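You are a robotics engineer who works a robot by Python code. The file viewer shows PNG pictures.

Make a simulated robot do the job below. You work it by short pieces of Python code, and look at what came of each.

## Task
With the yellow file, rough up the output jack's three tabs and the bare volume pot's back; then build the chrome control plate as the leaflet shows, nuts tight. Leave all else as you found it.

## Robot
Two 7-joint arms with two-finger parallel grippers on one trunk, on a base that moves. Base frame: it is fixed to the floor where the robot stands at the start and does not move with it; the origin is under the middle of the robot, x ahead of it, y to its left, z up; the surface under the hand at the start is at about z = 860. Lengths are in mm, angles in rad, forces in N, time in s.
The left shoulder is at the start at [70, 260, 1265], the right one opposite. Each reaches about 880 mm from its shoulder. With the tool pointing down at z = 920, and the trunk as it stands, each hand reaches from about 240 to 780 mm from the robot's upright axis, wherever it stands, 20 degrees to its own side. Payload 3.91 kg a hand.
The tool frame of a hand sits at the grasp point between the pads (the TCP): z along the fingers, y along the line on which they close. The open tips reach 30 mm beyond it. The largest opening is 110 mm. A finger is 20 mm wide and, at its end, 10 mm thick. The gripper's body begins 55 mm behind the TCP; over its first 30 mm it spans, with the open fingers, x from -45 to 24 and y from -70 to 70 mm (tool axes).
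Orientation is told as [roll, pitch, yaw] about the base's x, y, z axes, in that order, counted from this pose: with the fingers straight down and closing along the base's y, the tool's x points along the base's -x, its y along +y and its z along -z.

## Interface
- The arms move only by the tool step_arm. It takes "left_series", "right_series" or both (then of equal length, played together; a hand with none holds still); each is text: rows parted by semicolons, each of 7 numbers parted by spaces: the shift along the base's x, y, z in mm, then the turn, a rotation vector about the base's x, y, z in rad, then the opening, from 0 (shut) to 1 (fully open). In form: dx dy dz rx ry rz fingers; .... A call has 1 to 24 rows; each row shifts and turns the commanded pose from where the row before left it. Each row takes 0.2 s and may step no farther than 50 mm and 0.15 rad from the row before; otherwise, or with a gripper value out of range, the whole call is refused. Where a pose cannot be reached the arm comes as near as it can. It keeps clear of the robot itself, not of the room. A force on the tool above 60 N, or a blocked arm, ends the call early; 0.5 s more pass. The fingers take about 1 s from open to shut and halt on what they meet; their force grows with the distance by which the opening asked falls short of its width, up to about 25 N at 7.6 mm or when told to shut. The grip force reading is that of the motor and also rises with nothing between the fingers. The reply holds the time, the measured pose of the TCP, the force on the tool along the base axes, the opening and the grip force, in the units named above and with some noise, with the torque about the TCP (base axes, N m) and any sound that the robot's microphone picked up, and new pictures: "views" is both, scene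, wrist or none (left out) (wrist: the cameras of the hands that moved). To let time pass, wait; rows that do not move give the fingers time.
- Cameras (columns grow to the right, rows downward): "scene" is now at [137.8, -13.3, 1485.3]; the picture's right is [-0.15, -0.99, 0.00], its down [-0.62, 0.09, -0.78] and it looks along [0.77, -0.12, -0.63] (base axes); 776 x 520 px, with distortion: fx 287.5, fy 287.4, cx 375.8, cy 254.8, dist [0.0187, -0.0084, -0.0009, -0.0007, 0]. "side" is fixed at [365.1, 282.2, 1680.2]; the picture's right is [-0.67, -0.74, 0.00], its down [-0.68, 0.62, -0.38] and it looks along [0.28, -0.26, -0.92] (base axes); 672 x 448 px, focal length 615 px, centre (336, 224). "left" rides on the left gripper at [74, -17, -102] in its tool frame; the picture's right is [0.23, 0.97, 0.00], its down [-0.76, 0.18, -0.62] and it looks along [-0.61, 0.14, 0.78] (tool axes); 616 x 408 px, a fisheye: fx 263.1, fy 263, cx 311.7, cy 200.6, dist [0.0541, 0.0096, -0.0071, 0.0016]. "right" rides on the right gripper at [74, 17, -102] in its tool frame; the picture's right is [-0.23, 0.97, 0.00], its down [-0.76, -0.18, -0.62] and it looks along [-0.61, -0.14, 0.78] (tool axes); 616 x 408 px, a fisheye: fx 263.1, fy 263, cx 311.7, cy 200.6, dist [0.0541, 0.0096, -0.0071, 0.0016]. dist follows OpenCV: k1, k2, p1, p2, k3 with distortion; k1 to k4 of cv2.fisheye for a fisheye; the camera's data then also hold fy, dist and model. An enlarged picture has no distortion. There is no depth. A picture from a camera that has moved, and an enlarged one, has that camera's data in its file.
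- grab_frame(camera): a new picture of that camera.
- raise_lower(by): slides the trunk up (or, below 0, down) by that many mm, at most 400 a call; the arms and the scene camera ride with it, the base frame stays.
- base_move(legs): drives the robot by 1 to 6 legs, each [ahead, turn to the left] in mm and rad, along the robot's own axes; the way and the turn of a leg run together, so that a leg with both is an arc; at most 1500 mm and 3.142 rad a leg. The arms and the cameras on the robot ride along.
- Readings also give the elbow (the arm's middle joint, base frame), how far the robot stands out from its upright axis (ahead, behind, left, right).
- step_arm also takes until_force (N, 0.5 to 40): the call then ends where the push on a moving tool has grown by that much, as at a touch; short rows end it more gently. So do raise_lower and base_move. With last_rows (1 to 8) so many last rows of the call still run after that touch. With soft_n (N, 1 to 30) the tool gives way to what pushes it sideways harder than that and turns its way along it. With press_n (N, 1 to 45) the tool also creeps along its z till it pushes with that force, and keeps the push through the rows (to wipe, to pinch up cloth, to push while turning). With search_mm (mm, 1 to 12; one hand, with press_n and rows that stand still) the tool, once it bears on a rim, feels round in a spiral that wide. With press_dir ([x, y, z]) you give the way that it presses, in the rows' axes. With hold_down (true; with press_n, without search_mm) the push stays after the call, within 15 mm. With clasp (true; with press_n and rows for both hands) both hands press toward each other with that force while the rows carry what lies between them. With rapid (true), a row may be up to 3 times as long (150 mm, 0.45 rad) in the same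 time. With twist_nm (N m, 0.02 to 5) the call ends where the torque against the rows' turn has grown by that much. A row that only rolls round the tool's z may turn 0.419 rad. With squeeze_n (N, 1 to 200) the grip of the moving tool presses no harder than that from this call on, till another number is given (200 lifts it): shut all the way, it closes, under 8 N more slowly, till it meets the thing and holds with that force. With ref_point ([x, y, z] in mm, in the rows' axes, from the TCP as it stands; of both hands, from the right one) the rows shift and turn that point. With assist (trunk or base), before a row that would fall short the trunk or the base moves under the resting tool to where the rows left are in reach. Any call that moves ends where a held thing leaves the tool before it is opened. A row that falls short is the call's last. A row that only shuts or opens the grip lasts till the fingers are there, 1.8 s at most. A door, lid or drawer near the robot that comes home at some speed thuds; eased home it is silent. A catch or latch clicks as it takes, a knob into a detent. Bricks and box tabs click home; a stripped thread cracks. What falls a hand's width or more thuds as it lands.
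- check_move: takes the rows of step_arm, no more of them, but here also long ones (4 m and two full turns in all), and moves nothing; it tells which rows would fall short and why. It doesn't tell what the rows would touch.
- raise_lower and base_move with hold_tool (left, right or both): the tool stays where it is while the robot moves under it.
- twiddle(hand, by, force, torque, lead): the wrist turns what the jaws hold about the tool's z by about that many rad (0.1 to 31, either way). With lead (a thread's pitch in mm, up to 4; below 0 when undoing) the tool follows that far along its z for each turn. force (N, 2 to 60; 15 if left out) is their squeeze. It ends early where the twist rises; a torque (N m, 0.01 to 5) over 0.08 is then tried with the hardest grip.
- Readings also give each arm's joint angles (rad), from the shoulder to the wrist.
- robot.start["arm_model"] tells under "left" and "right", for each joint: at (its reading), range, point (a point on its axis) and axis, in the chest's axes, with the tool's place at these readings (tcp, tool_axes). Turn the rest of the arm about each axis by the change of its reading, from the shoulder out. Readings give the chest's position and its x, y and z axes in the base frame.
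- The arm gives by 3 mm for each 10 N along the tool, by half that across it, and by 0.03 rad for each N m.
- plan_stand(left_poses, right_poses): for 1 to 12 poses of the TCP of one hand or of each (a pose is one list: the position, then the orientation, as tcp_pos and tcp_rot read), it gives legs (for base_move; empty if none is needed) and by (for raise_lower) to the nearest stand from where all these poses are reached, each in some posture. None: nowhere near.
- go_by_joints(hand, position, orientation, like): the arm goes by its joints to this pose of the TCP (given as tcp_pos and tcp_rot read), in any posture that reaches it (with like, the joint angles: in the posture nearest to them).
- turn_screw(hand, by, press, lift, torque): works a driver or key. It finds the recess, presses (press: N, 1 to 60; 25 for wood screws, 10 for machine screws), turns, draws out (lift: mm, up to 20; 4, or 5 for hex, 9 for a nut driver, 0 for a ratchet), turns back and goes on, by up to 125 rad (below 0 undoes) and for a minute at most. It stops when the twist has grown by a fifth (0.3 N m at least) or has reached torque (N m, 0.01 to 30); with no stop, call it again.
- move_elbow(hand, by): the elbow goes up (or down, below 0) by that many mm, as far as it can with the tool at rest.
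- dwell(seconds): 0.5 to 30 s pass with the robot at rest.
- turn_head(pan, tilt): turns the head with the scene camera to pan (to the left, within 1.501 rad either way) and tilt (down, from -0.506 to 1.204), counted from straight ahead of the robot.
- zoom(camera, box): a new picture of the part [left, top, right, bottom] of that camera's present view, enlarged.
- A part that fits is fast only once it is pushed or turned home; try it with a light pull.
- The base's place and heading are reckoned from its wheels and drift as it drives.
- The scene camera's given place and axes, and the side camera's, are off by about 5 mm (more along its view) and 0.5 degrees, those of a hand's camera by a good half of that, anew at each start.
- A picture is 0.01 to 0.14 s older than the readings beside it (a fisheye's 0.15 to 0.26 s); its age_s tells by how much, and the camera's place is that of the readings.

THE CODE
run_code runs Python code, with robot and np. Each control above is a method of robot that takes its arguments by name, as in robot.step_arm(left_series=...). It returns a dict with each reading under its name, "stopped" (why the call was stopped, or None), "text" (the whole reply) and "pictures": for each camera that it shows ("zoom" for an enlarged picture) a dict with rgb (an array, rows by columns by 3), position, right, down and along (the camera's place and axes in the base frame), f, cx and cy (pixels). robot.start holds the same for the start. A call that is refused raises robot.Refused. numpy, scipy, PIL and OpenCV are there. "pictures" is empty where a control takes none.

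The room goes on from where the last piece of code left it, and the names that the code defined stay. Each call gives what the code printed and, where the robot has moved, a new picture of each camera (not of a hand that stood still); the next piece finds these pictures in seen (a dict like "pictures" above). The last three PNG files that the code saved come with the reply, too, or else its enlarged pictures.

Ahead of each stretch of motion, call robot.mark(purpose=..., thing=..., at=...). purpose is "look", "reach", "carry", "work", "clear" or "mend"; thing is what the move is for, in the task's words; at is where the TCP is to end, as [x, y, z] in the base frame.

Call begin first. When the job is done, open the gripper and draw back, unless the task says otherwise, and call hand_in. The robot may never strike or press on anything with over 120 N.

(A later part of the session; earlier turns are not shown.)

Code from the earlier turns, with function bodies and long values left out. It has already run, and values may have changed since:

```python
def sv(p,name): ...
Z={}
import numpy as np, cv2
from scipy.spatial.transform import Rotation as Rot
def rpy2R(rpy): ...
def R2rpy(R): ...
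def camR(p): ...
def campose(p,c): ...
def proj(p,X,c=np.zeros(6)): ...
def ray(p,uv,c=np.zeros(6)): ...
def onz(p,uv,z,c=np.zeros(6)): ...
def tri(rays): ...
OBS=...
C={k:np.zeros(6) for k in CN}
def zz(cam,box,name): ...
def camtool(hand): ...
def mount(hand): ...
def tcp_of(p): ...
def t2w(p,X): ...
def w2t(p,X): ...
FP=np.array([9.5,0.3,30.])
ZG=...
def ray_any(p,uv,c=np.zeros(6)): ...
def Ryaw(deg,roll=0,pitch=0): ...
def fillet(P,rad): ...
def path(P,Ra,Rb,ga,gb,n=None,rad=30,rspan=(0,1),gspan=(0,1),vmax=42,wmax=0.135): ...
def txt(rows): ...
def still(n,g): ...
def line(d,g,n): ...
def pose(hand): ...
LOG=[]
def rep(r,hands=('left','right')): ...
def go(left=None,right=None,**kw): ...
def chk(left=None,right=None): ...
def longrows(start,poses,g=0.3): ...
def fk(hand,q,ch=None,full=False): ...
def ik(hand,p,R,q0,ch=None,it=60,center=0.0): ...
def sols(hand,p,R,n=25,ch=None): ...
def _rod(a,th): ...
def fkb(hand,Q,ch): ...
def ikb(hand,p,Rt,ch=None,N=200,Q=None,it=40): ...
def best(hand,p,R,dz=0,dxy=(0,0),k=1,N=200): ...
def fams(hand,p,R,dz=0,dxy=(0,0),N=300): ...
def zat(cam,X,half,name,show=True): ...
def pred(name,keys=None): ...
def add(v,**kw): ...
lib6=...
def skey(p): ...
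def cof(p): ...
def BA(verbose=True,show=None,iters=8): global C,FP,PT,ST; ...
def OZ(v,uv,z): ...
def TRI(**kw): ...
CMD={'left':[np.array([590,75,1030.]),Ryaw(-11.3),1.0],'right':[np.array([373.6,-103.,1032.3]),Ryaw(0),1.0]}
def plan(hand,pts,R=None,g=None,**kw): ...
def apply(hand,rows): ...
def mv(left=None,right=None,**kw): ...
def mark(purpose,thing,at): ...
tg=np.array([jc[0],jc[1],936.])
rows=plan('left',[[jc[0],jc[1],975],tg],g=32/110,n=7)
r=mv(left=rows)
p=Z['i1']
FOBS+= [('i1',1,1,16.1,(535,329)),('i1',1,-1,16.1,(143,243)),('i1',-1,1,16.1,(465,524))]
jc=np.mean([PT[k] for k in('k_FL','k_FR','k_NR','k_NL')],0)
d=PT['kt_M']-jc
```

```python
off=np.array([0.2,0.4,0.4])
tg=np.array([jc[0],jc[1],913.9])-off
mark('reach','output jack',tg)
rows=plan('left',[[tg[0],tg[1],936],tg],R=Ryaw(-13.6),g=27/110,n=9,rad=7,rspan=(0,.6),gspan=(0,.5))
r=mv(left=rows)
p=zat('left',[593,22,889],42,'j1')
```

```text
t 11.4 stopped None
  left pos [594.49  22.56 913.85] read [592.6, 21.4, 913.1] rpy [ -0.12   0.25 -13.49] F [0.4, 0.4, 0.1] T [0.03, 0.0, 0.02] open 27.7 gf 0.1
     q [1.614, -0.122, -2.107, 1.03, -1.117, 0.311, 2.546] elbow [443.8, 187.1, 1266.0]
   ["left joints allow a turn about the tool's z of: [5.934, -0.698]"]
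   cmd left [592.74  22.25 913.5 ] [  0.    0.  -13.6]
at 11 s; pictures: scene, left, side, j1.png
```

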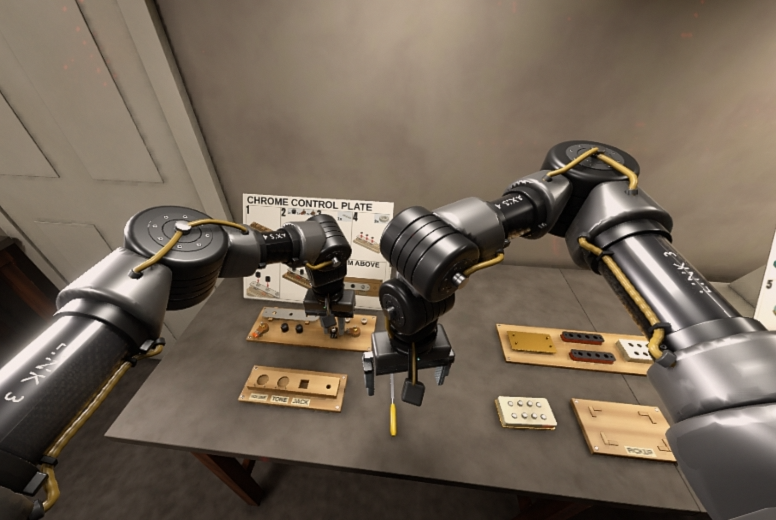

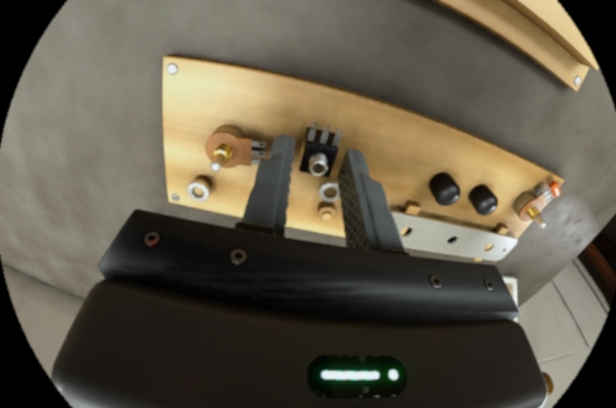

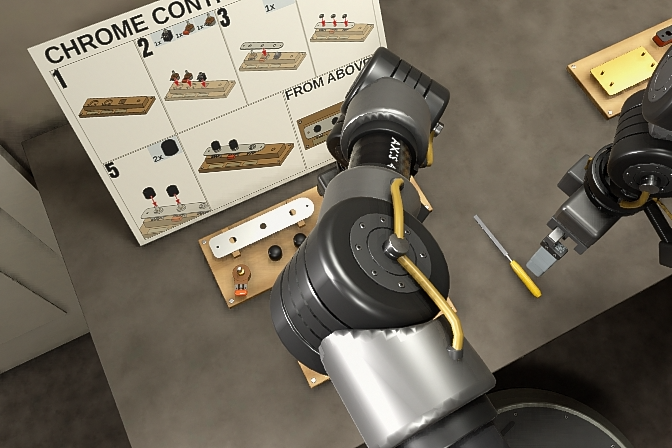

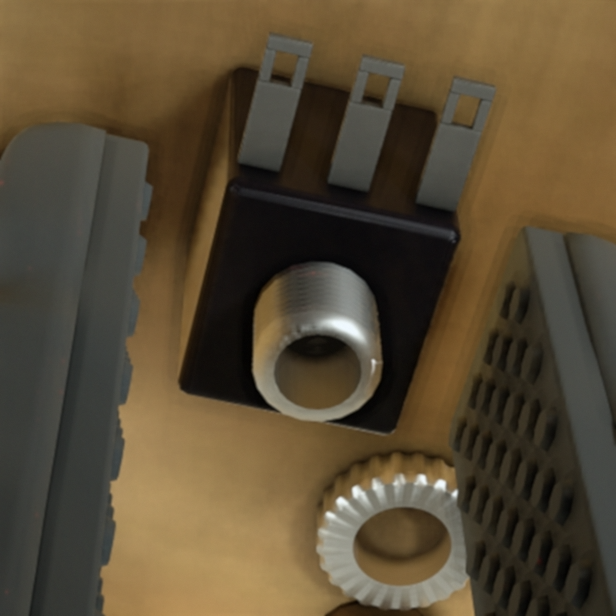

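```python
pred('j1',['k_FL','k_FR','k_NR','k_NL','kt_L','kt_M','kt_R','nut1'])
o=dict(k_FR=(178,388),k_FL=(394,434),k_NL=(459,237),k_NR=(229,186),kt_R=(292,36),kt_M=(385,58),kt_L=(474,81),nut1=(402,546))
p=Z['j1']
for n,uv in o.items(): print(n,onz(p,uv,PT[n][2],C['left'])-PT[n])
for l in LOG: print(l[0],l[1]-l[3],np.degrees(R2rpy(l[2])-l[4]))
q=r['left_joint angles']; print(fk('left',q,np.array(r['chest position']))[0], r['chest position'], r['chest axes'])
for i in range(3): print(pose('left')[0])
```

```text
j1 {'k_FL': (391.1, 438.5), 'k_FR': (172.9, 396.7), 'k_NR': (225.6, 186.3), 'k_NL': (458.0, 235.5), 'kt_L': (471.7, 81.1), 'kt_M': (379.4, 59.4), 'kt_R': (286.1, 36.6), 'nut1': (396.9, 548.0)}
k_FR [-0.8   0.43  0.  ]
k_FL [-0.43  0.22  0.  ]
k_NL [0.12 0.08 0.  ]
k_NR [-0.02  0.25  0.  ]
kt_R [-0.04  0.41  0.  ]
kt_M [-0.1   0.39  0.  ]
kt_L [-0.01  0.16  0.  ]
nut1 [-0.24  0.47  0.  ]
left [0.42 0.74 0.01] [-0.14  0.   -0.04]
right [-0.4  -0.95 -0.59] [ 0.05 -0.01 -0.02]
left [0.44 0.19 0.7 ] [-0.03 -0.03  0.11]
left [1.89 1.16 0.75] [-0.01  0.02  0.03]
[594.2   21.31 914.18] [0.9, -0.6, 1265.7] [[1.0, 0.0, -0.0002], [0.0, 1.0, 0.0002], [0.0002, -0.0002, 1.0]]
[594.49  22.56 913.85]
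[594.49  22.56 913.85]
[594.49  22.56 913.85]
at 11 s; pictures: none, as the robot has not moved
```

```python
add('j1',**o); Z['j1']['sig']=3.0
mark('reach','output jack',CMD['left'][0])
r=mv(left=still(1,0.0))
print(r['left_opening'],r['left_gripper_force'])
tg_grip=pose('left'); zat('left',[593,22,889],42,'j2')
JP=np.mean([PT[k] for k in('jp_FL','jp_FR','jp_NR','jp_NL')],0); print(JP)
if 14<r['left_opening']<20:
    tg=np.array([JP[0]+1.0,JP[1]-0.6,936.5]); c=CMD['left'][0]
    rows=plan('left',[[c[0],c[1],952],[tg[0],tg[1],952],tg],R=Ryaw(-15),n=11,rad=[22,14])
    chk(left=rows)
    mark('carry','output jack',[tg[0],tg[1],917])
    r=mv(left=rows)
    zat('left',[466,91,897],46,'j3'); zat('scene',[466,91,895],30,'j4')
```

```text
t 12.1 stopped None
  left pos [592.73  22.36 913.6 ] read [593.4, 21.1, 911.7] rpy [ -0.15   0.27 -13.38] F [1.3, -0.5, 0.6] T [-0.01, 0.02, 0.01] open 16.9 gf 25.0
     q [1.614, -0.12, -2.105, 1.035, -1.117, 0.307, 2.548] elbow [443.8, 187.1, 1266.0]
   ["left joints allow a turn about the tool's z of: [5.934, -0.698]"]
   cmd left [592.74  22.25 913.5 ] [  0.    0.  -13.6]
16.9 25.0
[465.85  91.2  884.15]
every row is in reach
t 14.7 stopped None
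  left pos [467.71  92.1  938.15] read [467.2, 91.3, 936.5] rpy [ -0.11   0.33 -15.02] F [-0.2, -0.9, -0.5] T [0.06, 0.03, -0.02] open 16.9 gf 25.2
     q [1.672, 0.204, -1.951, 1.836, -1.197, 0.009, 2.923] elbow [446.8, 310.2, 1287.6]
   ["left joints allow a turn about the tool's z of: [6.109, 0.0]"]
   cmd left [466.85  90.6  936.5 ] [  0.   0. -15.]
at 15 s; pictures: scene, left, side, j2.png, j3.png, j4.png
```

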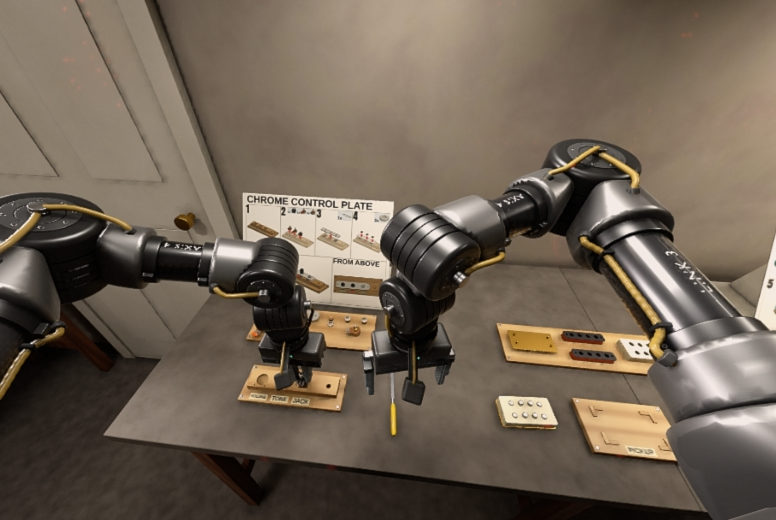

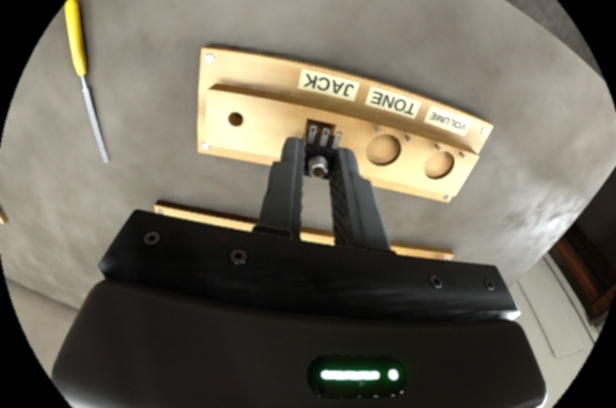

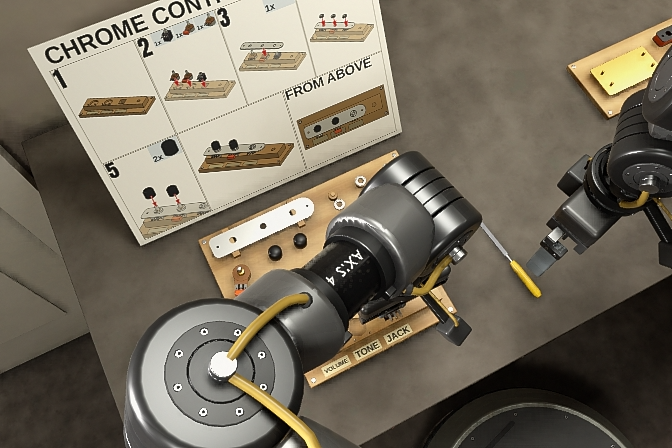

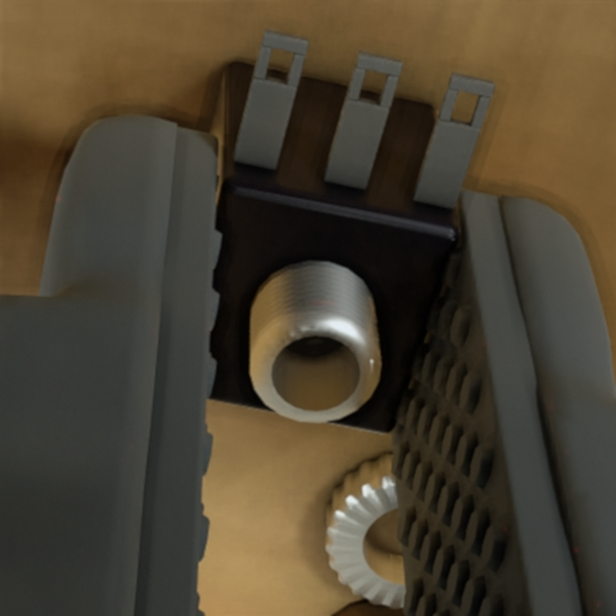

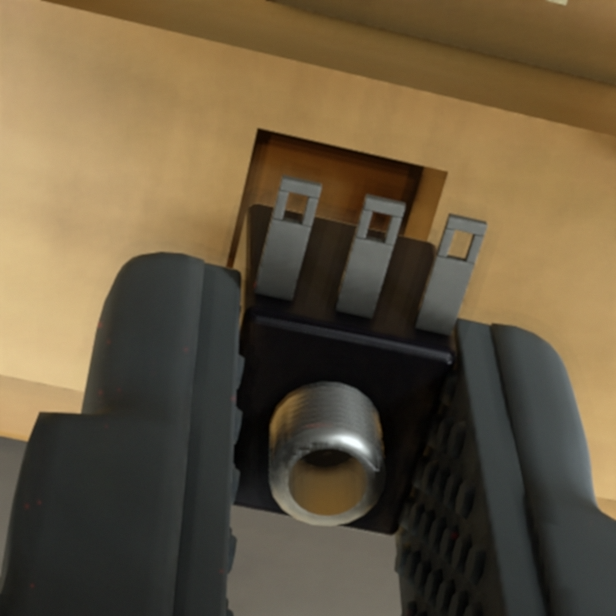

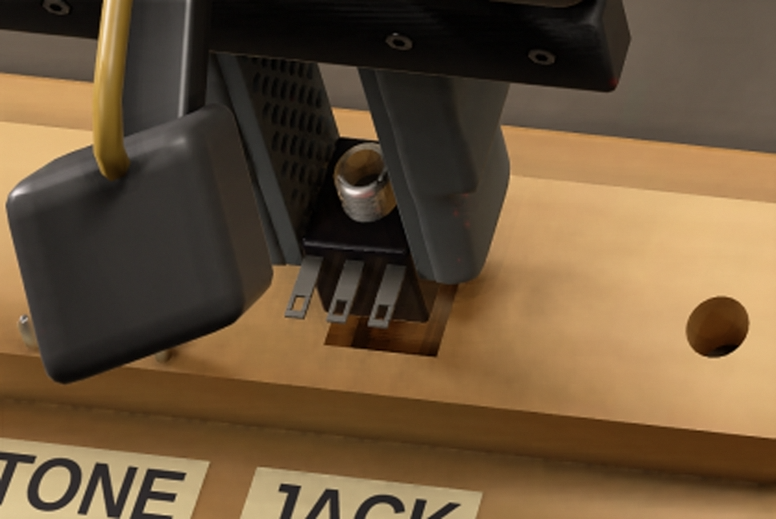

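```python
zat('left',[440,25,878],55,'j5'); zat('left',[480,170,880],65,'j6')
for n in('j3','j4','j5','j6'): pred(n,['J_FR','J_NR','J_FL','J_NL','hole','jp_FL','jp_FR','jp_NR','jp_NL','vp','tp','B_NR','B_FR','B_NL','pin1','pin2','pin3','pin4'])
```

```text
j3 {'jp_FL': (375.8, 367.9), 'jp_FR': (194.6, 330.3), 'jp_NR': (236.8, 144.3), 'jp_NL': (428.7, 186.7)}
j4 {'hole': (718.1, 325.8), 'jp_FL': (363.8, 228.3), 'jp_FR': (473.7, 239.6), 'jp_NR': (439.5, 355.4), 'jp_NL': (327.2, 343.4), 'tp': (131.9, 262.1), 'pin3': (26.5, 318.7), 'pin4': (156.2, 333.1)}
j5 {'J_FR': (323.8, 566.5), 'J_NR': (302.0, 120.9), 'hole': (461.9, 447.0), 'B_NR': (303.2, 286.4), 'B_FR': (318.3, 556.5)}
j6 {'J_FL': (342.5, 512.4), 'J_NL': (548.1, 233.5), 'vp': (312.8, 392.2), 'tp': (80.1, 340.7), 'B_NL': (510.7, 344.1), 'pin1': (432.6, 354.6), 'pin2': (317.0, 328.2), 'pin3': (186.0, 297.5), 'pin4': (62.0, 268.9)}
at 15 s; pictures: j5.png, j6.png
```

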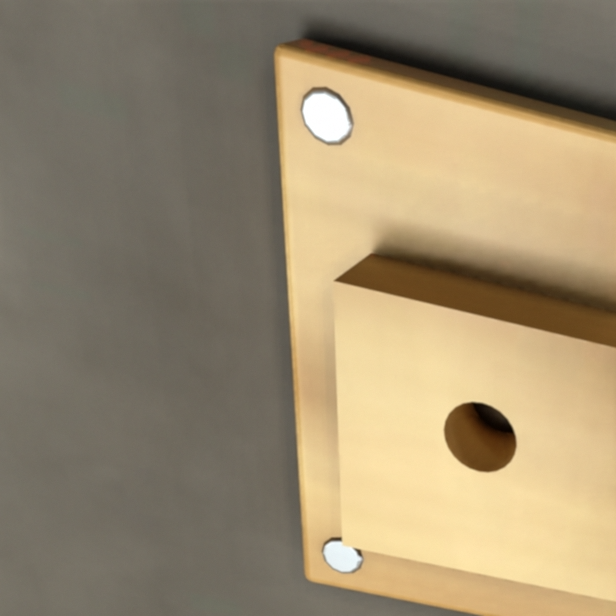

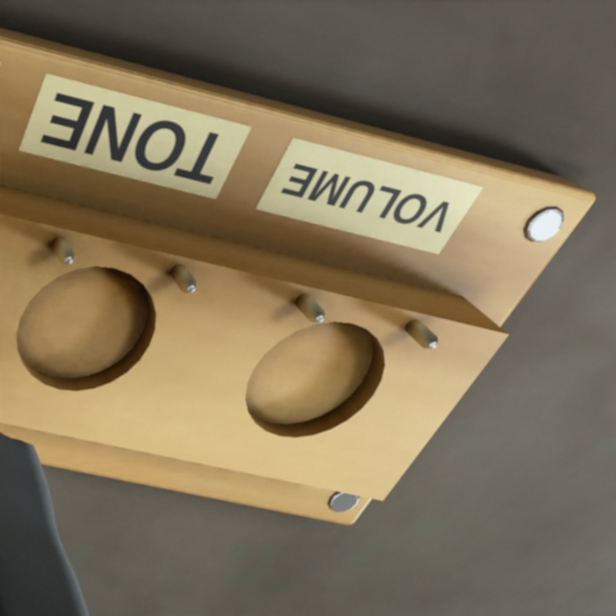

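```python
r=mv(left=np.r_[line([-0.3,0,-2.5],0,1),still(3,0)])
zat('left',[466,91,897],46,'k3');zat('left',[440,25,878],55,'k5'); zat('left',[480,170,880],65,'k6'); zat('scene',[466,91,895],30,'k4',show=False)
for n in('k3','k5','k6'): pred(n,['J_FR','J_NR','J_FL','J_NL','hole','jp_FL','jp_FR','jp_NR','jp_NL','vp','tp','B_NR','B_FR','B_NL','pin1','pin2','pin3','pin4'])
```

```text
t 15.5 stopped None
  left pos [466.46  91.22 934.8 ] read [467.9, 90.9, 933.3] rpy [ -0.17   0.35 -14.92] F [-0.4, 0.2, -0.2] T [-0.06, -0.01, -0.02] open 16.9 gf 25.2
     q [1.667, 0.202, -1.955, 1.833, -1.194, 0.003, 2.92] elbow [445.2, 310.2, 1285.7]
   ["left joints allow a turn about the tool's z of: [6.109, 0.0]"]
   cmd left [466.55  90.6  934.  ] [  0.   0. -15.]
k3 {'jp_FL': (372.9, 361.3), 'jp_FR': (189.0, 323.1), 'jp_NR': (232.9, 135.9), 'jp_NL': (427.8, 179.1)}
k5 {'J_FR': (322.7, 567.3), 'J_NR': (301.6, 117.2), 'hole': (463.7, 448.7), 'B_NR': (302.4, 286.0), 'B_FR': (317.1, 558.7)}
k6 {'J_FL': (343.2, 509.5), 'J_NL': (553.2, 231.4), 'vp': (315.2, 390.9), 'tp': (80.7, 339.0), 'B_NL': (515.5, 343.2), 'pin1': (437.1, 354.3), 'pin2': (320.6, 327.6), 'pin3': (188.5, 296.7), 'pin4': (63.4, 267.8)}
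at 16 s; pictures: scene, left, side, k3.png, k5.png, k6.png
```

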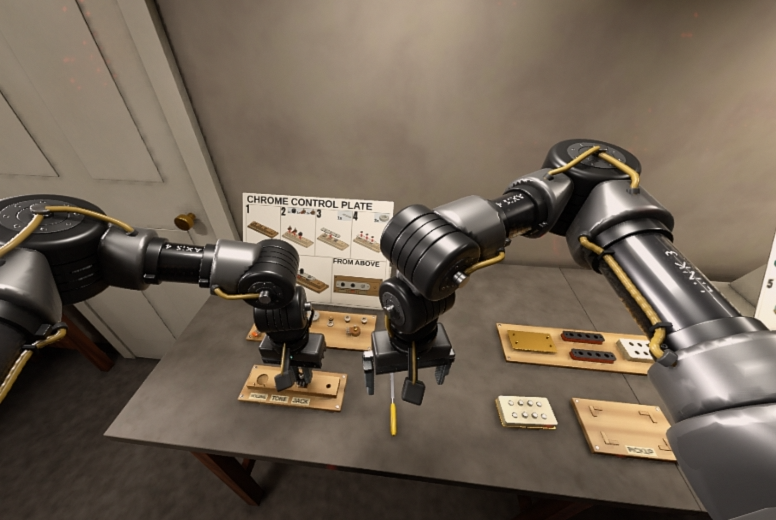

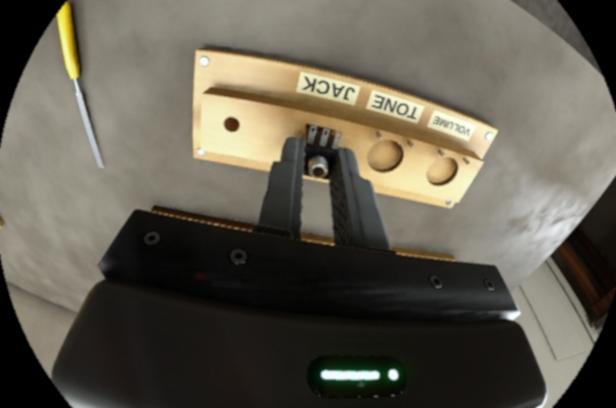

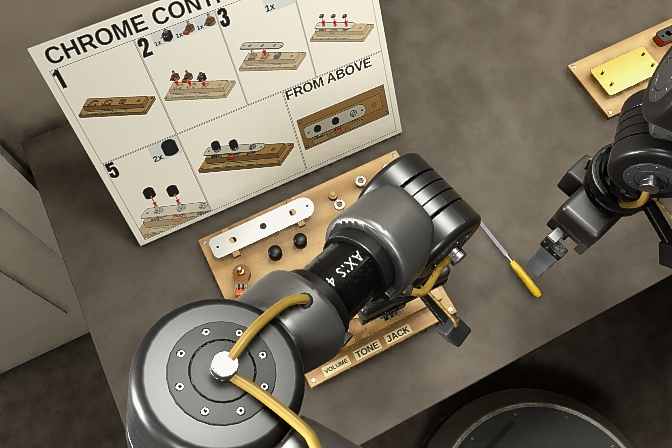

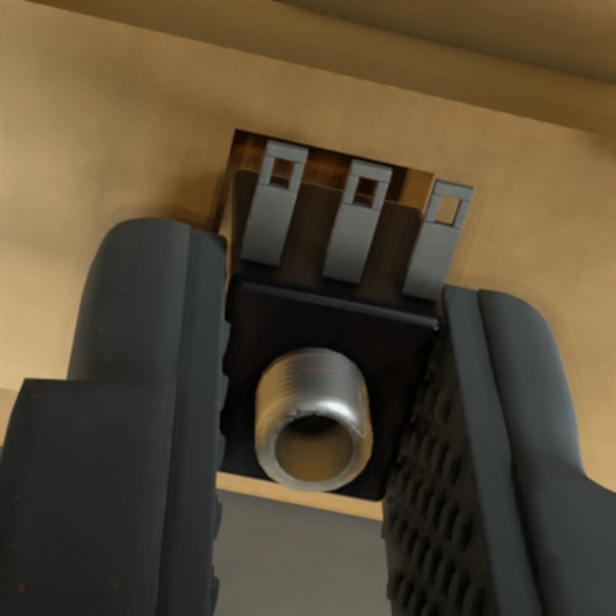

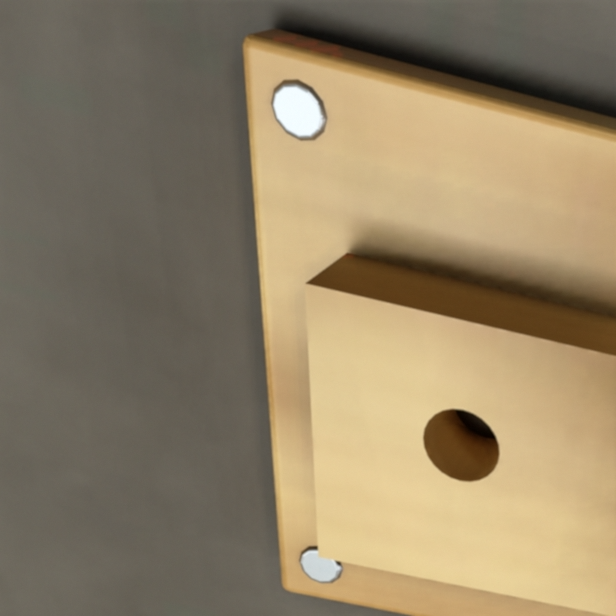

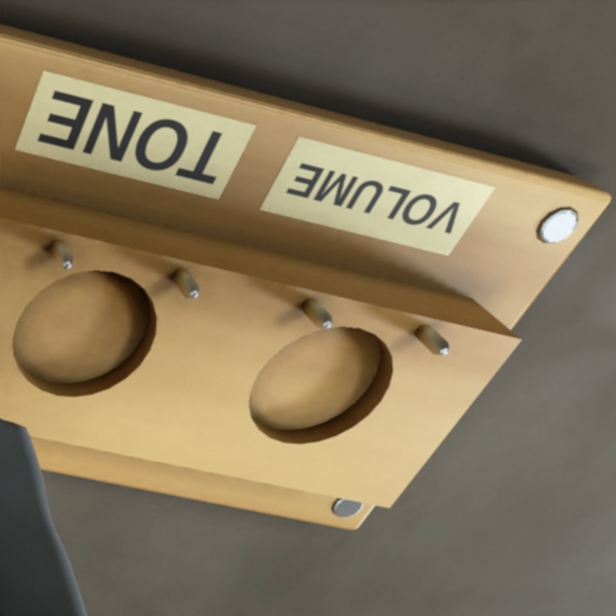

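```python
LOOSE={skey(Z['i2']):3.0,skey(Z['j1']):3.0,skey(Z['h1']):0.8}
lib6=lib6.replace("prior(list(range(o1+6*j,o1+6*j+6)),0,[.35,.35,.35,.5,.5,.5])","prior(list(range(o1+6*j,o1+6*j+6)),0,np.array([1,1,1,1.4,1.4,1.4])*LOOSE.get(s,.3))")
exec(lib6)
add('k3',jp_NR=(235,128),jp_NL=(434,173)); Z['k3']['sig']=2
add('k5',J_NR=(299.5,110),J_FR=(321,564.5),hole=(461.5,445),B_NR=(306,283),B_FR=(317,556)); Z['k5']['sig']=1.5
add('k6',J_NL=(558.5,225.5),J_FL=(347.5,505.5),vp=(321,385),tp=(84.5,333),B_NL=(522,339),pin1=(443,350),pin2=(326,323),pin3=(194,292.5),pin4=(67,263.5)); Z['k6']['sig']=1.5
add('k4',jp_NR=(439,356),jp_NL=(324,344),hole=(717,326)) if False else None
del OBS['B_NR']['a3']
ZG[2]+=['B_NR','jp_NR']
BA(show=['J_FL','J_NR','hole','jp_FL','jp_FR','jp_NR','jp_NL','vp','tp','pin4','k_NL','kt_M','vshaft','nut1'])
p=Z['k3']; t,R=tcp_of(p)
zb=None
a=[OZ('j2',uv,PT['P_NR'][2]-0.8) for uv in [(228,60),(434,104)]]; print('bottom corners on board',a,w2t(Z['j2'],np.array(a)))
a=[OZ('j2',uv,PT['kt_M'][2]) for uv in [(286,33),(379.5,56),(473,78)]]; print('tabs tool',w2t(Z['j2'],np.array(a)))
a=[OZ('k3',uv,t[2]-27.1) for uv in [(287.5,142),(372,162),(455,182)]]; print('tabs tool now',w2t(p,np.array(a)),a)
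a=[OZ('k3',uv,t[2]-45.8) for uv in [(236,168),(423,208)]]; print('bottom now',w2t(p,np.array(a)),a)
print('pocket in tool',w2t(p,np.array([PT[k] for k in('jp_NR','jp_NL','jp_FR','jp_FL')])))
```

```text
side [-0.62  0.2  -0.71] [-3.63  6.3  -5.76]
scene [ 0.26 -2.32 -8.33] [ 1.59  0.95 -2.54]
left [-3.21  1.03  4.49] [ 2.84  0.51 -2.9 ]
right [-0.79  2.75 -1.59] [3.28 5.2  0.64]
FP [ 9.76  0.49 30.07]
ST [('left', [-0.2, 0.3, 0.33]), ('left', [0.06, -0.18, -0.18]), ('left', [0.06, 0.55, -0.04]), ('left', [-0.2, 0.19, -1.51]), ('left', [-0.17, -0.16, -0.19]), ('right', [0.15, -0.23, -0.12]), ('scene', [-0.0, 0.09, -0.02]), ('scene', [0.01, -0.11, 0.0])]
J_FL [529.97 205.4  868.83] sd [0.51 0.36 0.7 ] {'a3': 0.4, 'd1': 0.3, 'e1': 1.1, 'e3': 0.7, 'k6': 1.2}
J_NR [412.96  22.83 868.89] sd [0.38 0.3  0.7 ] {'a3': 1.1, 'd1': 1.0, 'e1': 0.4, 'e3': 0.6, 'k5': 0.6}
hole [451.6   39.1  884.37] sd [0.4  0.3  0.68] {'a3': 0.7, 'd1': 1.3, 'e1': 0.9, 'k5': 1.4}
jp_FL [477.37  98.   884.34] sd [0.45 0.32 0.67] {'a3': 1.7, 'd1': 0.4, 'e3': 1.1, 'e1': 0.3}
jp_FR [472.58  79.64 884.34] sd [0.44 0.32 0.67] {'a3': 0.8, 'd1': 1.5, 'e3': 0.5, 'e1': 0.5}
jp_NR [453.58  84.73 884.25] sd [0.39 0.26 0.67] {'a3': 1.4, 'd1': 0.7, 'e3': 0.7, 'e1': 1.5, 'k3': 0.5}
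jp_NL [458.27 103.08 884.35] sd [0.39 0.26 0.67] {'a3': 0.7, 'd1': 1.2, 'e3': 0.4, 'e1': 1.3, 'k3': 1.0}
vp [488.91 180.69 884.31] sd [0.44 0.32 0.67] {'a3': 0.6, 'd1': 0.3, 'e3': 0.4, 'e1': 0.2, 'k6': 1.6}
tp [477.03 136.07 884.31] sd [0.42 0.29 0.67] {'a3': 0.8, 'd1': 0.4, 'e3': 0.3, 'e1': 0.6, 'k6': 1.3}
pin4 [460.5  129.35 891.12] sd [0.38 0.26 0.66] {'pins': 0.3, 'd1': 0.4, 'e3': 0.4, 'e2': 0.4, 'k6': 0.2}
k_NL [585.91  33.35 889.38] sd [0.53 0.38 0.78] {'i2': 1.7, 'i3': 0.7, 'j1': 2.2}
kt_M [573.51  27.43 886.51] sd [0.51 0.37 0.76] {'i2': 0.8, 'i3': 0.3, 'j1': 1.1}
vshaft [590.13 -31.95 899.24] sd [0.5  0.39 0.78] {'c2': 0.8, 'b2': 0.4, 'e2': 1.4, 'h2': 0.5, 'i4': 0.8}
nut1 [627.82  31.7  871.41] sd [0.59 0.36 0.91] {'a1': 0.5, 'b2': 0.1, 'e2': 0.8, 'h1': 0.1, 'j1': 1.1}
bottom corners on board [array([581.53,  15.86, 867.8 ]), array([585.33,  32.8 , 867.8 ])] [[ 9.18 -8.8  45.87]
 [ 9.39  8.57 45.83]]
tabs tool [[19.85 -6.64 27.2 ]
 [19.74  0.19 27.18]
 [19.7   7.1  27.17]]
tabs tool now [[19.53 -6.82 27.24]
 [19.48  0.03 27.22]
 [19.4   6.88 27.2 ]] [array([445.65,  89.63, 907.7 ]), array([447.46,  96.24, 907.7 ]), array([449.3 , 102.83, 907.7 ])]
bottom now [[ 8.74 -8.9  45.88]
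 [ 8.96  8.66 45.83]] [array([455.41,  84.81, 889.  ]), array([459.73, 101.84, 889.  ])]
pocket in tool [[10.46 -9.44 50.65]
 [10.66  9.5  50.49]
 [-9.21 -9.47 50.44]
 [-9.11  9.5  50.38]]
at 16 s; pictures: none, as the robot has not moved
```

```python
mark('carry','output jack',[465.8,91.2,916])
rows=np.r_[line([-0.7,0.2,-1.5],0,1),line([0,0,-22],0,11)]
r=mv(left=rows,until_force=5)
zat('left',[466,91,890],46,'l1'); zat('scene',[466,91,890],30,'l2')
```

```text
t 18.2 stopped stopped in row 11 (left hand): the force on the tool changed by as much as was asked; the commanded pose now lies on the row's line, as far along as the tool got
  left pos [466.58  92.5  916.99] read [465.9, 91.2, 915.0] rpy [  0.06  -0.13 -15.07] F [-1.0, 0.4, 1.1] T [0.06, 0.01, -0.03] open 16.9 gf 24.7
     q [1.63, 0.199, -1.969, 1.819, -1.182, -0.038, 2.909] elbow [447.3, 306.0, 1274.1]
   ["left joints allow a turn about the tool's z of: [6.109, -0.175]", "stopped in row 11 (left hand): the force on the tool changed by as much as was asked; the commanded pose now lies on the row's line, as far along as the tool got"]
   cmd left [465.85  90.8  910.5 ] [  0.   0. -15.]
at 18 s; pictures: scene, left, side, l1.png, l2.png
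```

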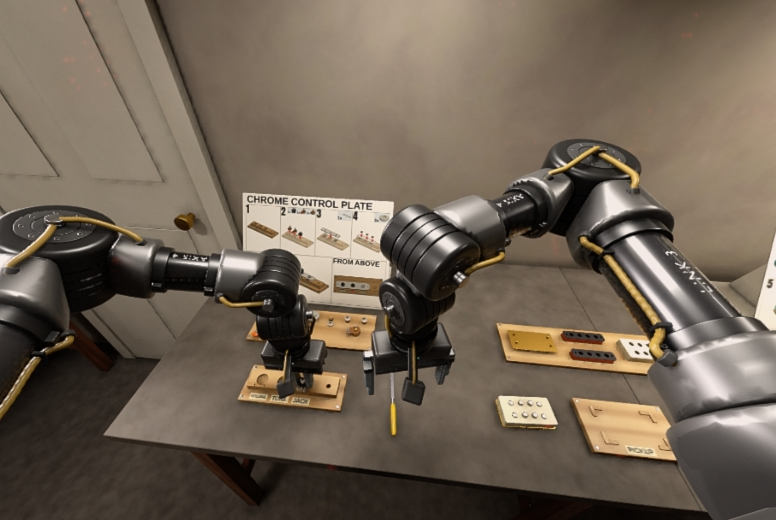

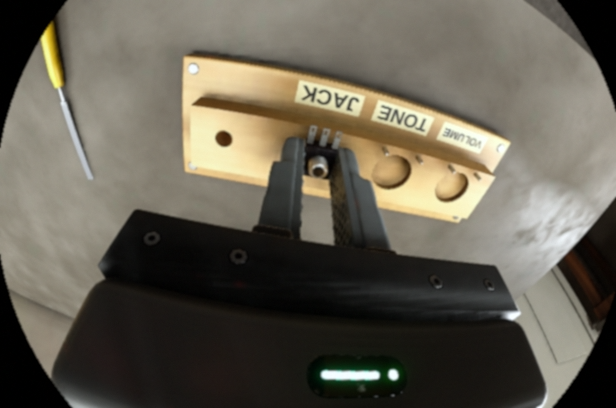

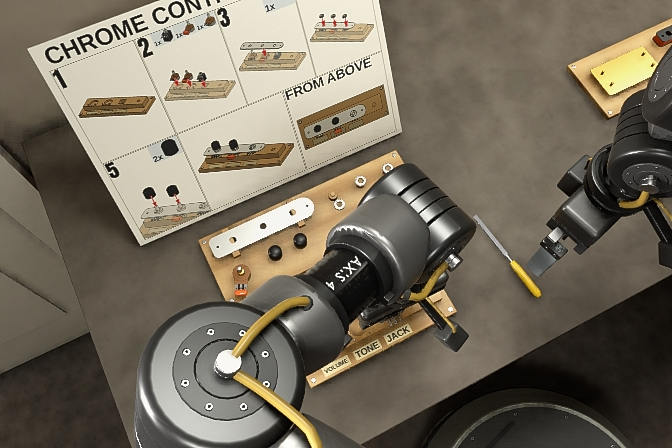

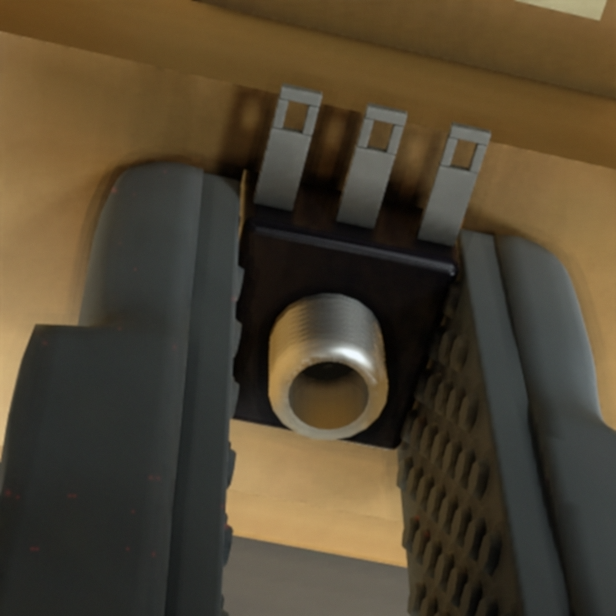

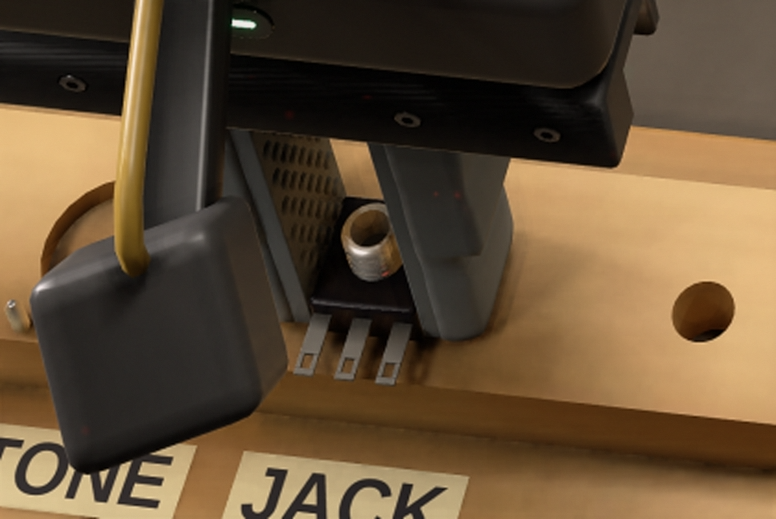

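```python
def anchor(hand,off=(0.3,0.6,0.6),R=None):
    t,Rm=pose(hand); CMD[hand][0]=t-np.array(off)
    if R is not None: CMD[hand][1]=R
CMD['left'][0]=np.array([465.85,90.8,916.0])
vpot=np.array([590.0,-31.9,880.3]); d=PT['vl_2']-vpot; yv=np.degrees(np.arctan2(-d[1],-d[0])); print(yv,PT['vl_2'],TRI(c2=(363,200),g2=(398,286),h2=(405,361)))
mark('clear','output jack',[466,91,945])
r=mv(left=still(2,25/110))
c=CMD['left'][0]; tg=vpot+[-0.3,-0.5,42]
rows=np.r_[plan('left',[[c[0],c[1],955],[tg[0],tg[1],955],tg],R=Ryaw(yv),g=24/110,n=16,rad=[20,18],rspan=(.12,.88)),still(3,24/110)]
chk(left=rows); print(np.abs(rows[:,5]).max())
```

```text
-98.16958499991908 [593.41  -8.12 879.95] [589.55 -31.94 880.67]
t 19.1 stopped None
  left pos [466.63  92.3  916.95] read [465.9, 91.0, 915.0] rpy [  0.05  -0.1  -15.07] F [-0.6, 0.0, 0.5] T [0.0, 0.01, 0.0] open 24.7 gf 0.0
     q [1.63, 0.199, -1.969, 1.819, -1.182, -0.038, 2.909] elbow [447.3, 306.0, 1274.1]
   ["left joints allow a turn about the tool's z of: [6.109, -0.175]"]
   cmd left [465.85  90.8  916.  ] [  0.   0. -15.]
every row is in reach
0.1457972064301657
at 19 s; pictures: scene, left, side
```

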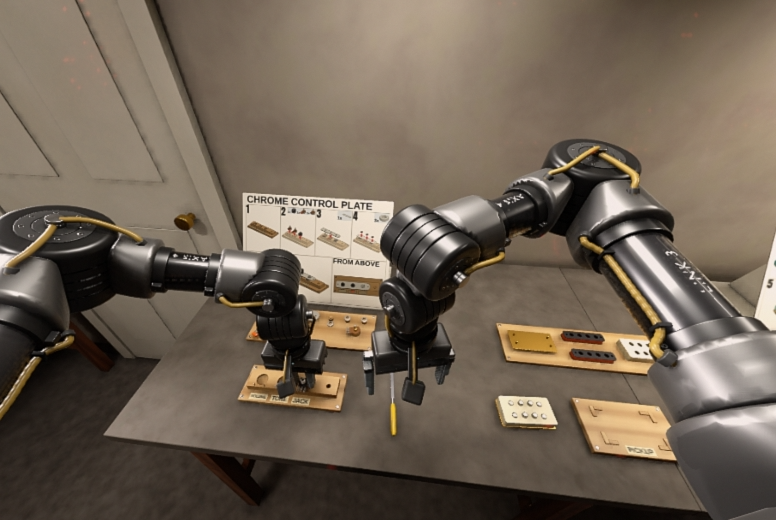

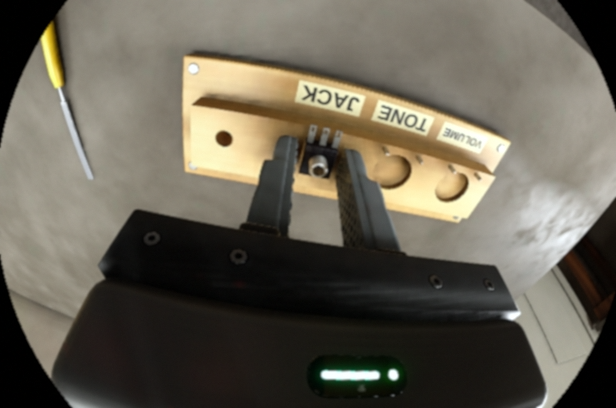

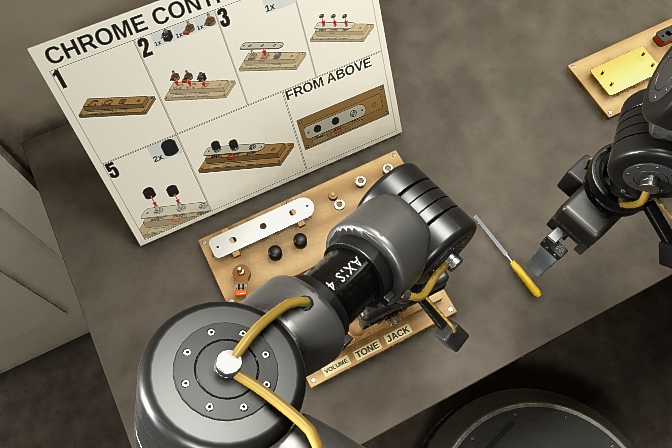

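```python
mark('reach','bare volume pot',[590,-32,911])
r=mv(left=rows)
zat('left',[590,-28,886],46,'m1'); zat('scene',[466,91,890],20,'m2');zat('left',[630,0,875],70,'m3')
pred('m1');pred('m3')
```

```text
t 22.9 stopped None
  left pos [589.44 -32.6  923.04] read [590.4, -30.5, 922.8] rpy [ -0.08   0.11 -98.28] F [-0.1, 1.0, 0.0] T [0.03, -0.02, -0.02] open 24.7 gf 0.1
     q [1.641, -0.279, -2.197, 0.906, -1.075, 0.44, 1.131] elbow [427.1, 130.8, 1269.4]
   ["left joints allow a turn about the tool's z of: [4.363, -2.269]"]
   cmd left [589.7 -32.4 922.3] [  0.     0.   -98.17]
m1 {'nut3': (567.4, 573.9), 'vshaft': (304.7, 433.0), 'vl_1': (435.3, 93.5), 'vl_2': (367.7, 78.0), 'vl_3': (298.4, 61.9)}
m3 {'nut1': (303.1, 119.5), 'nut2': (256.7, 453.0), 'post1': (423.8, 154.8), 'vl_1': (67.0, 406.4), 'vl_2': (31.2, 398.2), 'k_FR': (96.2, 279.7), 'k_FL': (151.1, 136.3), 'k_NL': (17.4, 81.2)}
at 23 s; pictures: scene, left, side, m1.png, m2.png, m3.png
```

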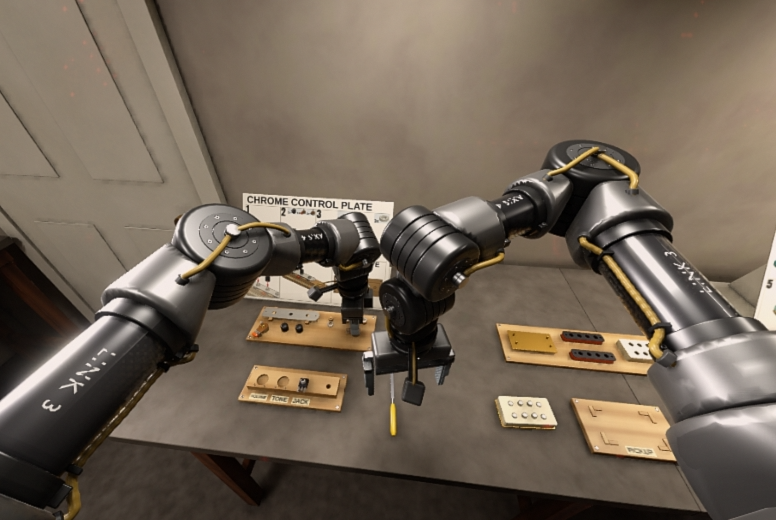

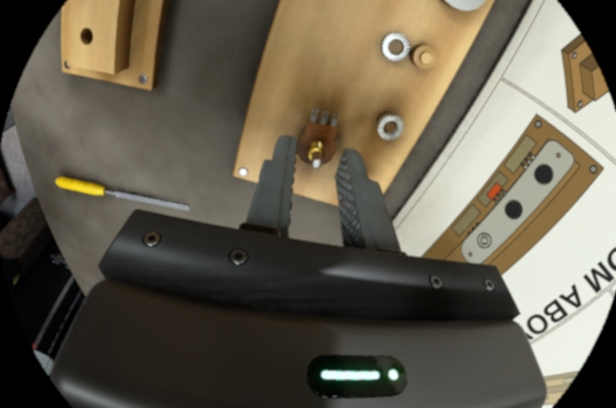

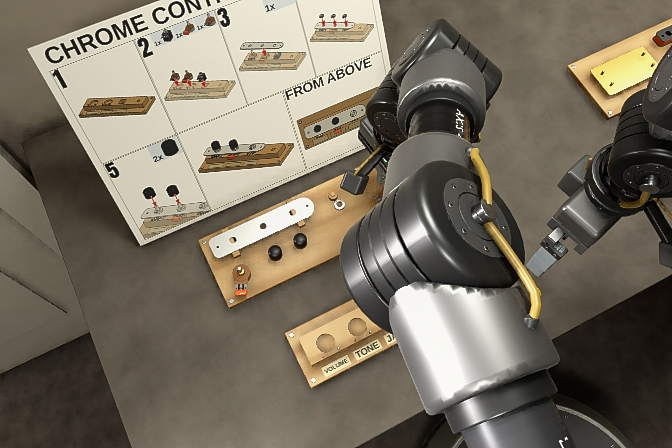

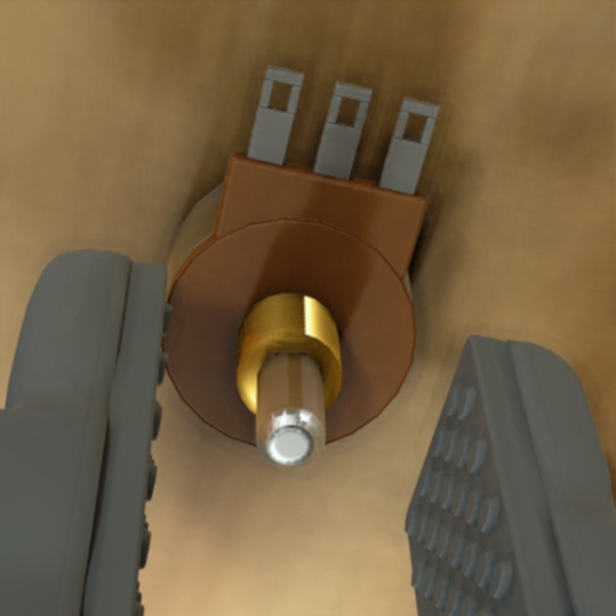

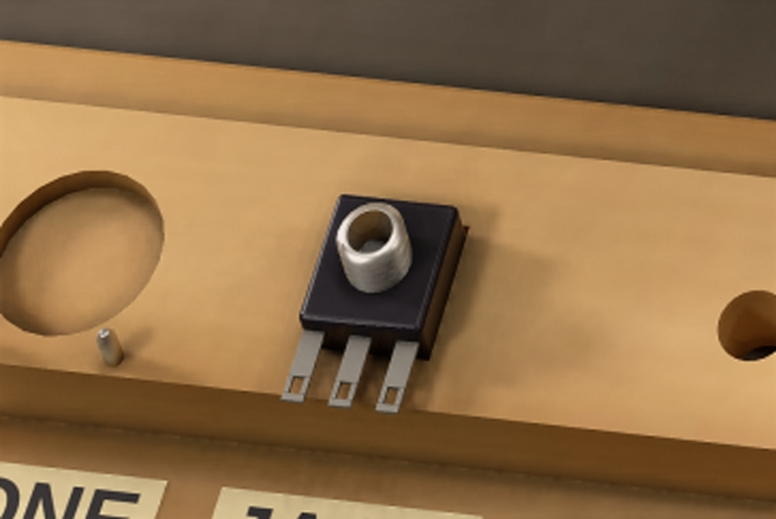

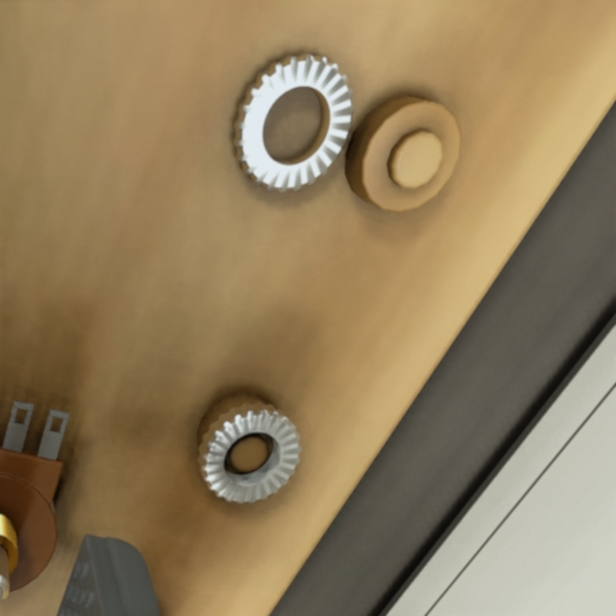

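```python
add('m1',vshaft=(289,443),vl_1=(421.5,100),vl_2=(354,84),vl_3=(286,68)); Z['m1']['sig']=2.5
add('m3',nut1=(296,125),nut2=(251,458.5),post1=(416,159.5),vl_1=(59.5,412),vl_2=(23.5,403)); Z['m3']['sig']=1.5
FOBS+= [('m1',1,1,12.35,(470,336)),('m1',1,-1,12.35,(167,264)),('m1',-1,1,12.35,(404,527))]
BA(show=['J_FL','J_NR','hole','jp_NR','jp_NL','vp','tp','pin4','vshaft','vl_1','vl_2','vl_3','nut1','nut2','nut3','post1','P_NR'])
p=Z['m1']
print('pot in tool',w2t(p,OZ('m1',(291,333),880.5)),w2t(p,onz(p,(289,443),899.2,C['left'])), w2t(p,onz(p,(354,84),880,C['left'])))
for uv in [(292,400),(339.5,406),(387,411)]: print('tab',OZ('m2',uv,889.5))
```

```text
side [-0.45  0.64 -1.05] [-3.21  6.81 -5.5 ]
scene [ 0.04 -2.27 -9.02] [ 2.    1.25 -2.52]
left [-3.04  1.16  3.52] [ 2.83 -0.23 -3.02]
right [-0.82  2.84 -2.52] [2.95 5.35 0.81]
FP [ 9.9   0.82 30.08]
ST [('left', [-0.29, 0.34, 0.17]), ('left', [0.0, -0.26, -0.17]), ('left', [0.03, 0.47, -0.32]), ('left', [-0.23, 0.16, -1.92]), ('left', [-0.24, -0.22, -0.6]), ('left', [0.2, -0.14, 0.04]), ('right', [0.19, -0.27, -0.15]), ('scene', [-0.0, 0.09, -0.02]), ('scene', [0.01, -0.11, 0.0])]
J_FL [529.27 205.19 870.04] sd [0.39 0.33 0.58] {'a3': 0.4, 'd1': 0.4, 'e1': 1.2, 'e3': 0.6, 'k6': 1.4}
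J_NR [412.35  22.88 870.1 ] sd [0.26 0.27 0.57] {'a3': 1.0, 'd1': 1.0, 'e1': 0.6, 'e3': 0.7, 'k5': 0.5}
hole [450.96  39.13 885.55] sd [0.28 0.28 0.55] {'a3': 0.7, 'd1': 1.2, 'e1': 1.0, 'k5': 1.3}
jp_NR [452.95  84.71 885.42] sd [0.28 0.24 0.55] {'a3': 1.4, 'd1': 0.7, 'e3': 0.8, 'e1': 1.4, 'k3': 0.5}
jp_NL [457.63 103.04 885.53] sd [0.28 0.24 0.55] {'a3': 0.7, 'd1': 1.2, 'e3': 0.4, 'e1': 1.3, 'k3': 1.1}
vp [488.26 180.54 885.48] sd [0.33 0.3  0.55] {'a3': 0.6, 'd1': 0.3, 'e3': 0.4, 'e1': 0.1, 'k6': 1.7}
tp [476.38 135.98 885.49] sd [0.31 0.27 0.55] {'a3': 0.8, 'd1': 0.4, 'e3': 0.3, 'e1': 0.5, 'k6': 1.4}
pin4 [459.88 129.28 892.25] sd [0.27 0.23 0.54] {'pins': 0.3, 'd1': 0.3, 'e3': 0.4, 'e2': 0.4, 'k6': 0.2}
vshaft [589.18 -31.86 900.65] sd [0.3  0.33 0.62] {'c2': 1.3, 'b2': 0.3, 'e2': 1.1, 'h2': 0.6, 'i4': 1.2, 'm1': 2.1}
vl_1 [598.45  -8.88 881.26] sd [0.31 0.31 0.7 ] {'c2': 0.4, 'b2': 0.1, 'e2': 0.5, 'h2': 0.5, 'i4': 0.7, 'i2': 0.7, 'm1': 1.6, 'm3': 1.4}
vl_2 [592.49  -8.02 881.36] sd [0.3  0.3  0.69] {'c2': 0.7, 'b2': 0.5, 'e2': 0.7, 'h2': 0.4, 'i4': 0.4, 'i2': 0.8, 'm1': 1.8, 'm3': 0.9}
vl_3 [586.55  -7.18 881.35] sd [0.3  0.3  0.69] {'c2': 0.9, 'b2': 0.3, 'e2': 0.4, 'h2': 0.4, 'i4': 0.2, 'i2': 0.6, 'm1': 1.7}
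nut1 [627.01  31.65 872.63] sd [0.38 0.28 0.76] {'a1': 0.5, 'b2': 0.2, 'e2': 0.8, 'h1': 0.3, 'j1': 1.1, 'm3': 0.5}
nut2 [631.35 -13.91 881.26] sd [0.38 0.34 0.7 ] {'a1': 0.7, 'b2': 0.7, 'e2': 0.6, 'h2': 1.1, 'i4': 0.5, 'm3': 1.0}
nut3 [619.86 -57.36 881.26] sd [0.39 0.39 0.69] {'a1': 0.4, 'b2': 0.6, 'e2': 0.9, 'h2': 1.2, 'i4': 0.1}
post1 [643.09  29.45 878.82] sd [0.42 0.29 0.79] {'a1': 0.3, 'b2': 0.4, 'e2': 0.3, 'h1': 0.4, 'm3': 0.1}
P_NR [540.36 -60.04 869.94] sd [0.31 0.35 0.65] {'a1': 0.2, 'b2': 0.7, 'e2': 0.9, 'h2': 0.6}
pot in tool [[ 0.6   0.   42.54]] [[-0.55 -0.36 23.84]] [[24.21 -0.48 43.08]]
tab [447.57 103.21 889.5 ]
tab [445.72  96.6  889.5 ]
tab [444.01  90.01 889.5 ]
at 23 s; pictures: none, as the robot has not moved
```

```python
rows=np.r_[line([-0.1,0.3,-2],16/110,1),line([0,0,-6],14/110,2),line([0,0,-7],14/110,7)]
r=mv(left=rows,until_force=3)
zat('left',[589,-28,886],46,'n1')
```

```text
t 25.0 stopped stopped in row 8 (left hand): the force on the tool changed by as much as was asked; the commanded pose now lies on the row's line, as far along as the tool got
  left pos [590.05 -31.86 914.03] read [589.0, -32.4, 912.7] rpy [ -0.11  -0.05 -98.21] F [-0.2, -0.3, 0.1] T [-0.02, 0.0, 0.0] open 13.7 gf 0.1
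     q [1.62, -0.286, -2.21, 0.883, -1.066, 0.435, 1.124] elbow [426.0, 130.4, 1264.2]
   ["left joints allow a turn about the tool's z of: [4.363, -2.269]", "stopped in row 8 (left hand): the force on the tool changed by as much as was asked; the commanded pose now lies on the row's line, as far along as the tool got"]
   cmd left [589.6 -32.1 907.3] [  0.     0.   -98.17]
at 25 s; pictures: scene, left, side, n1.png
```

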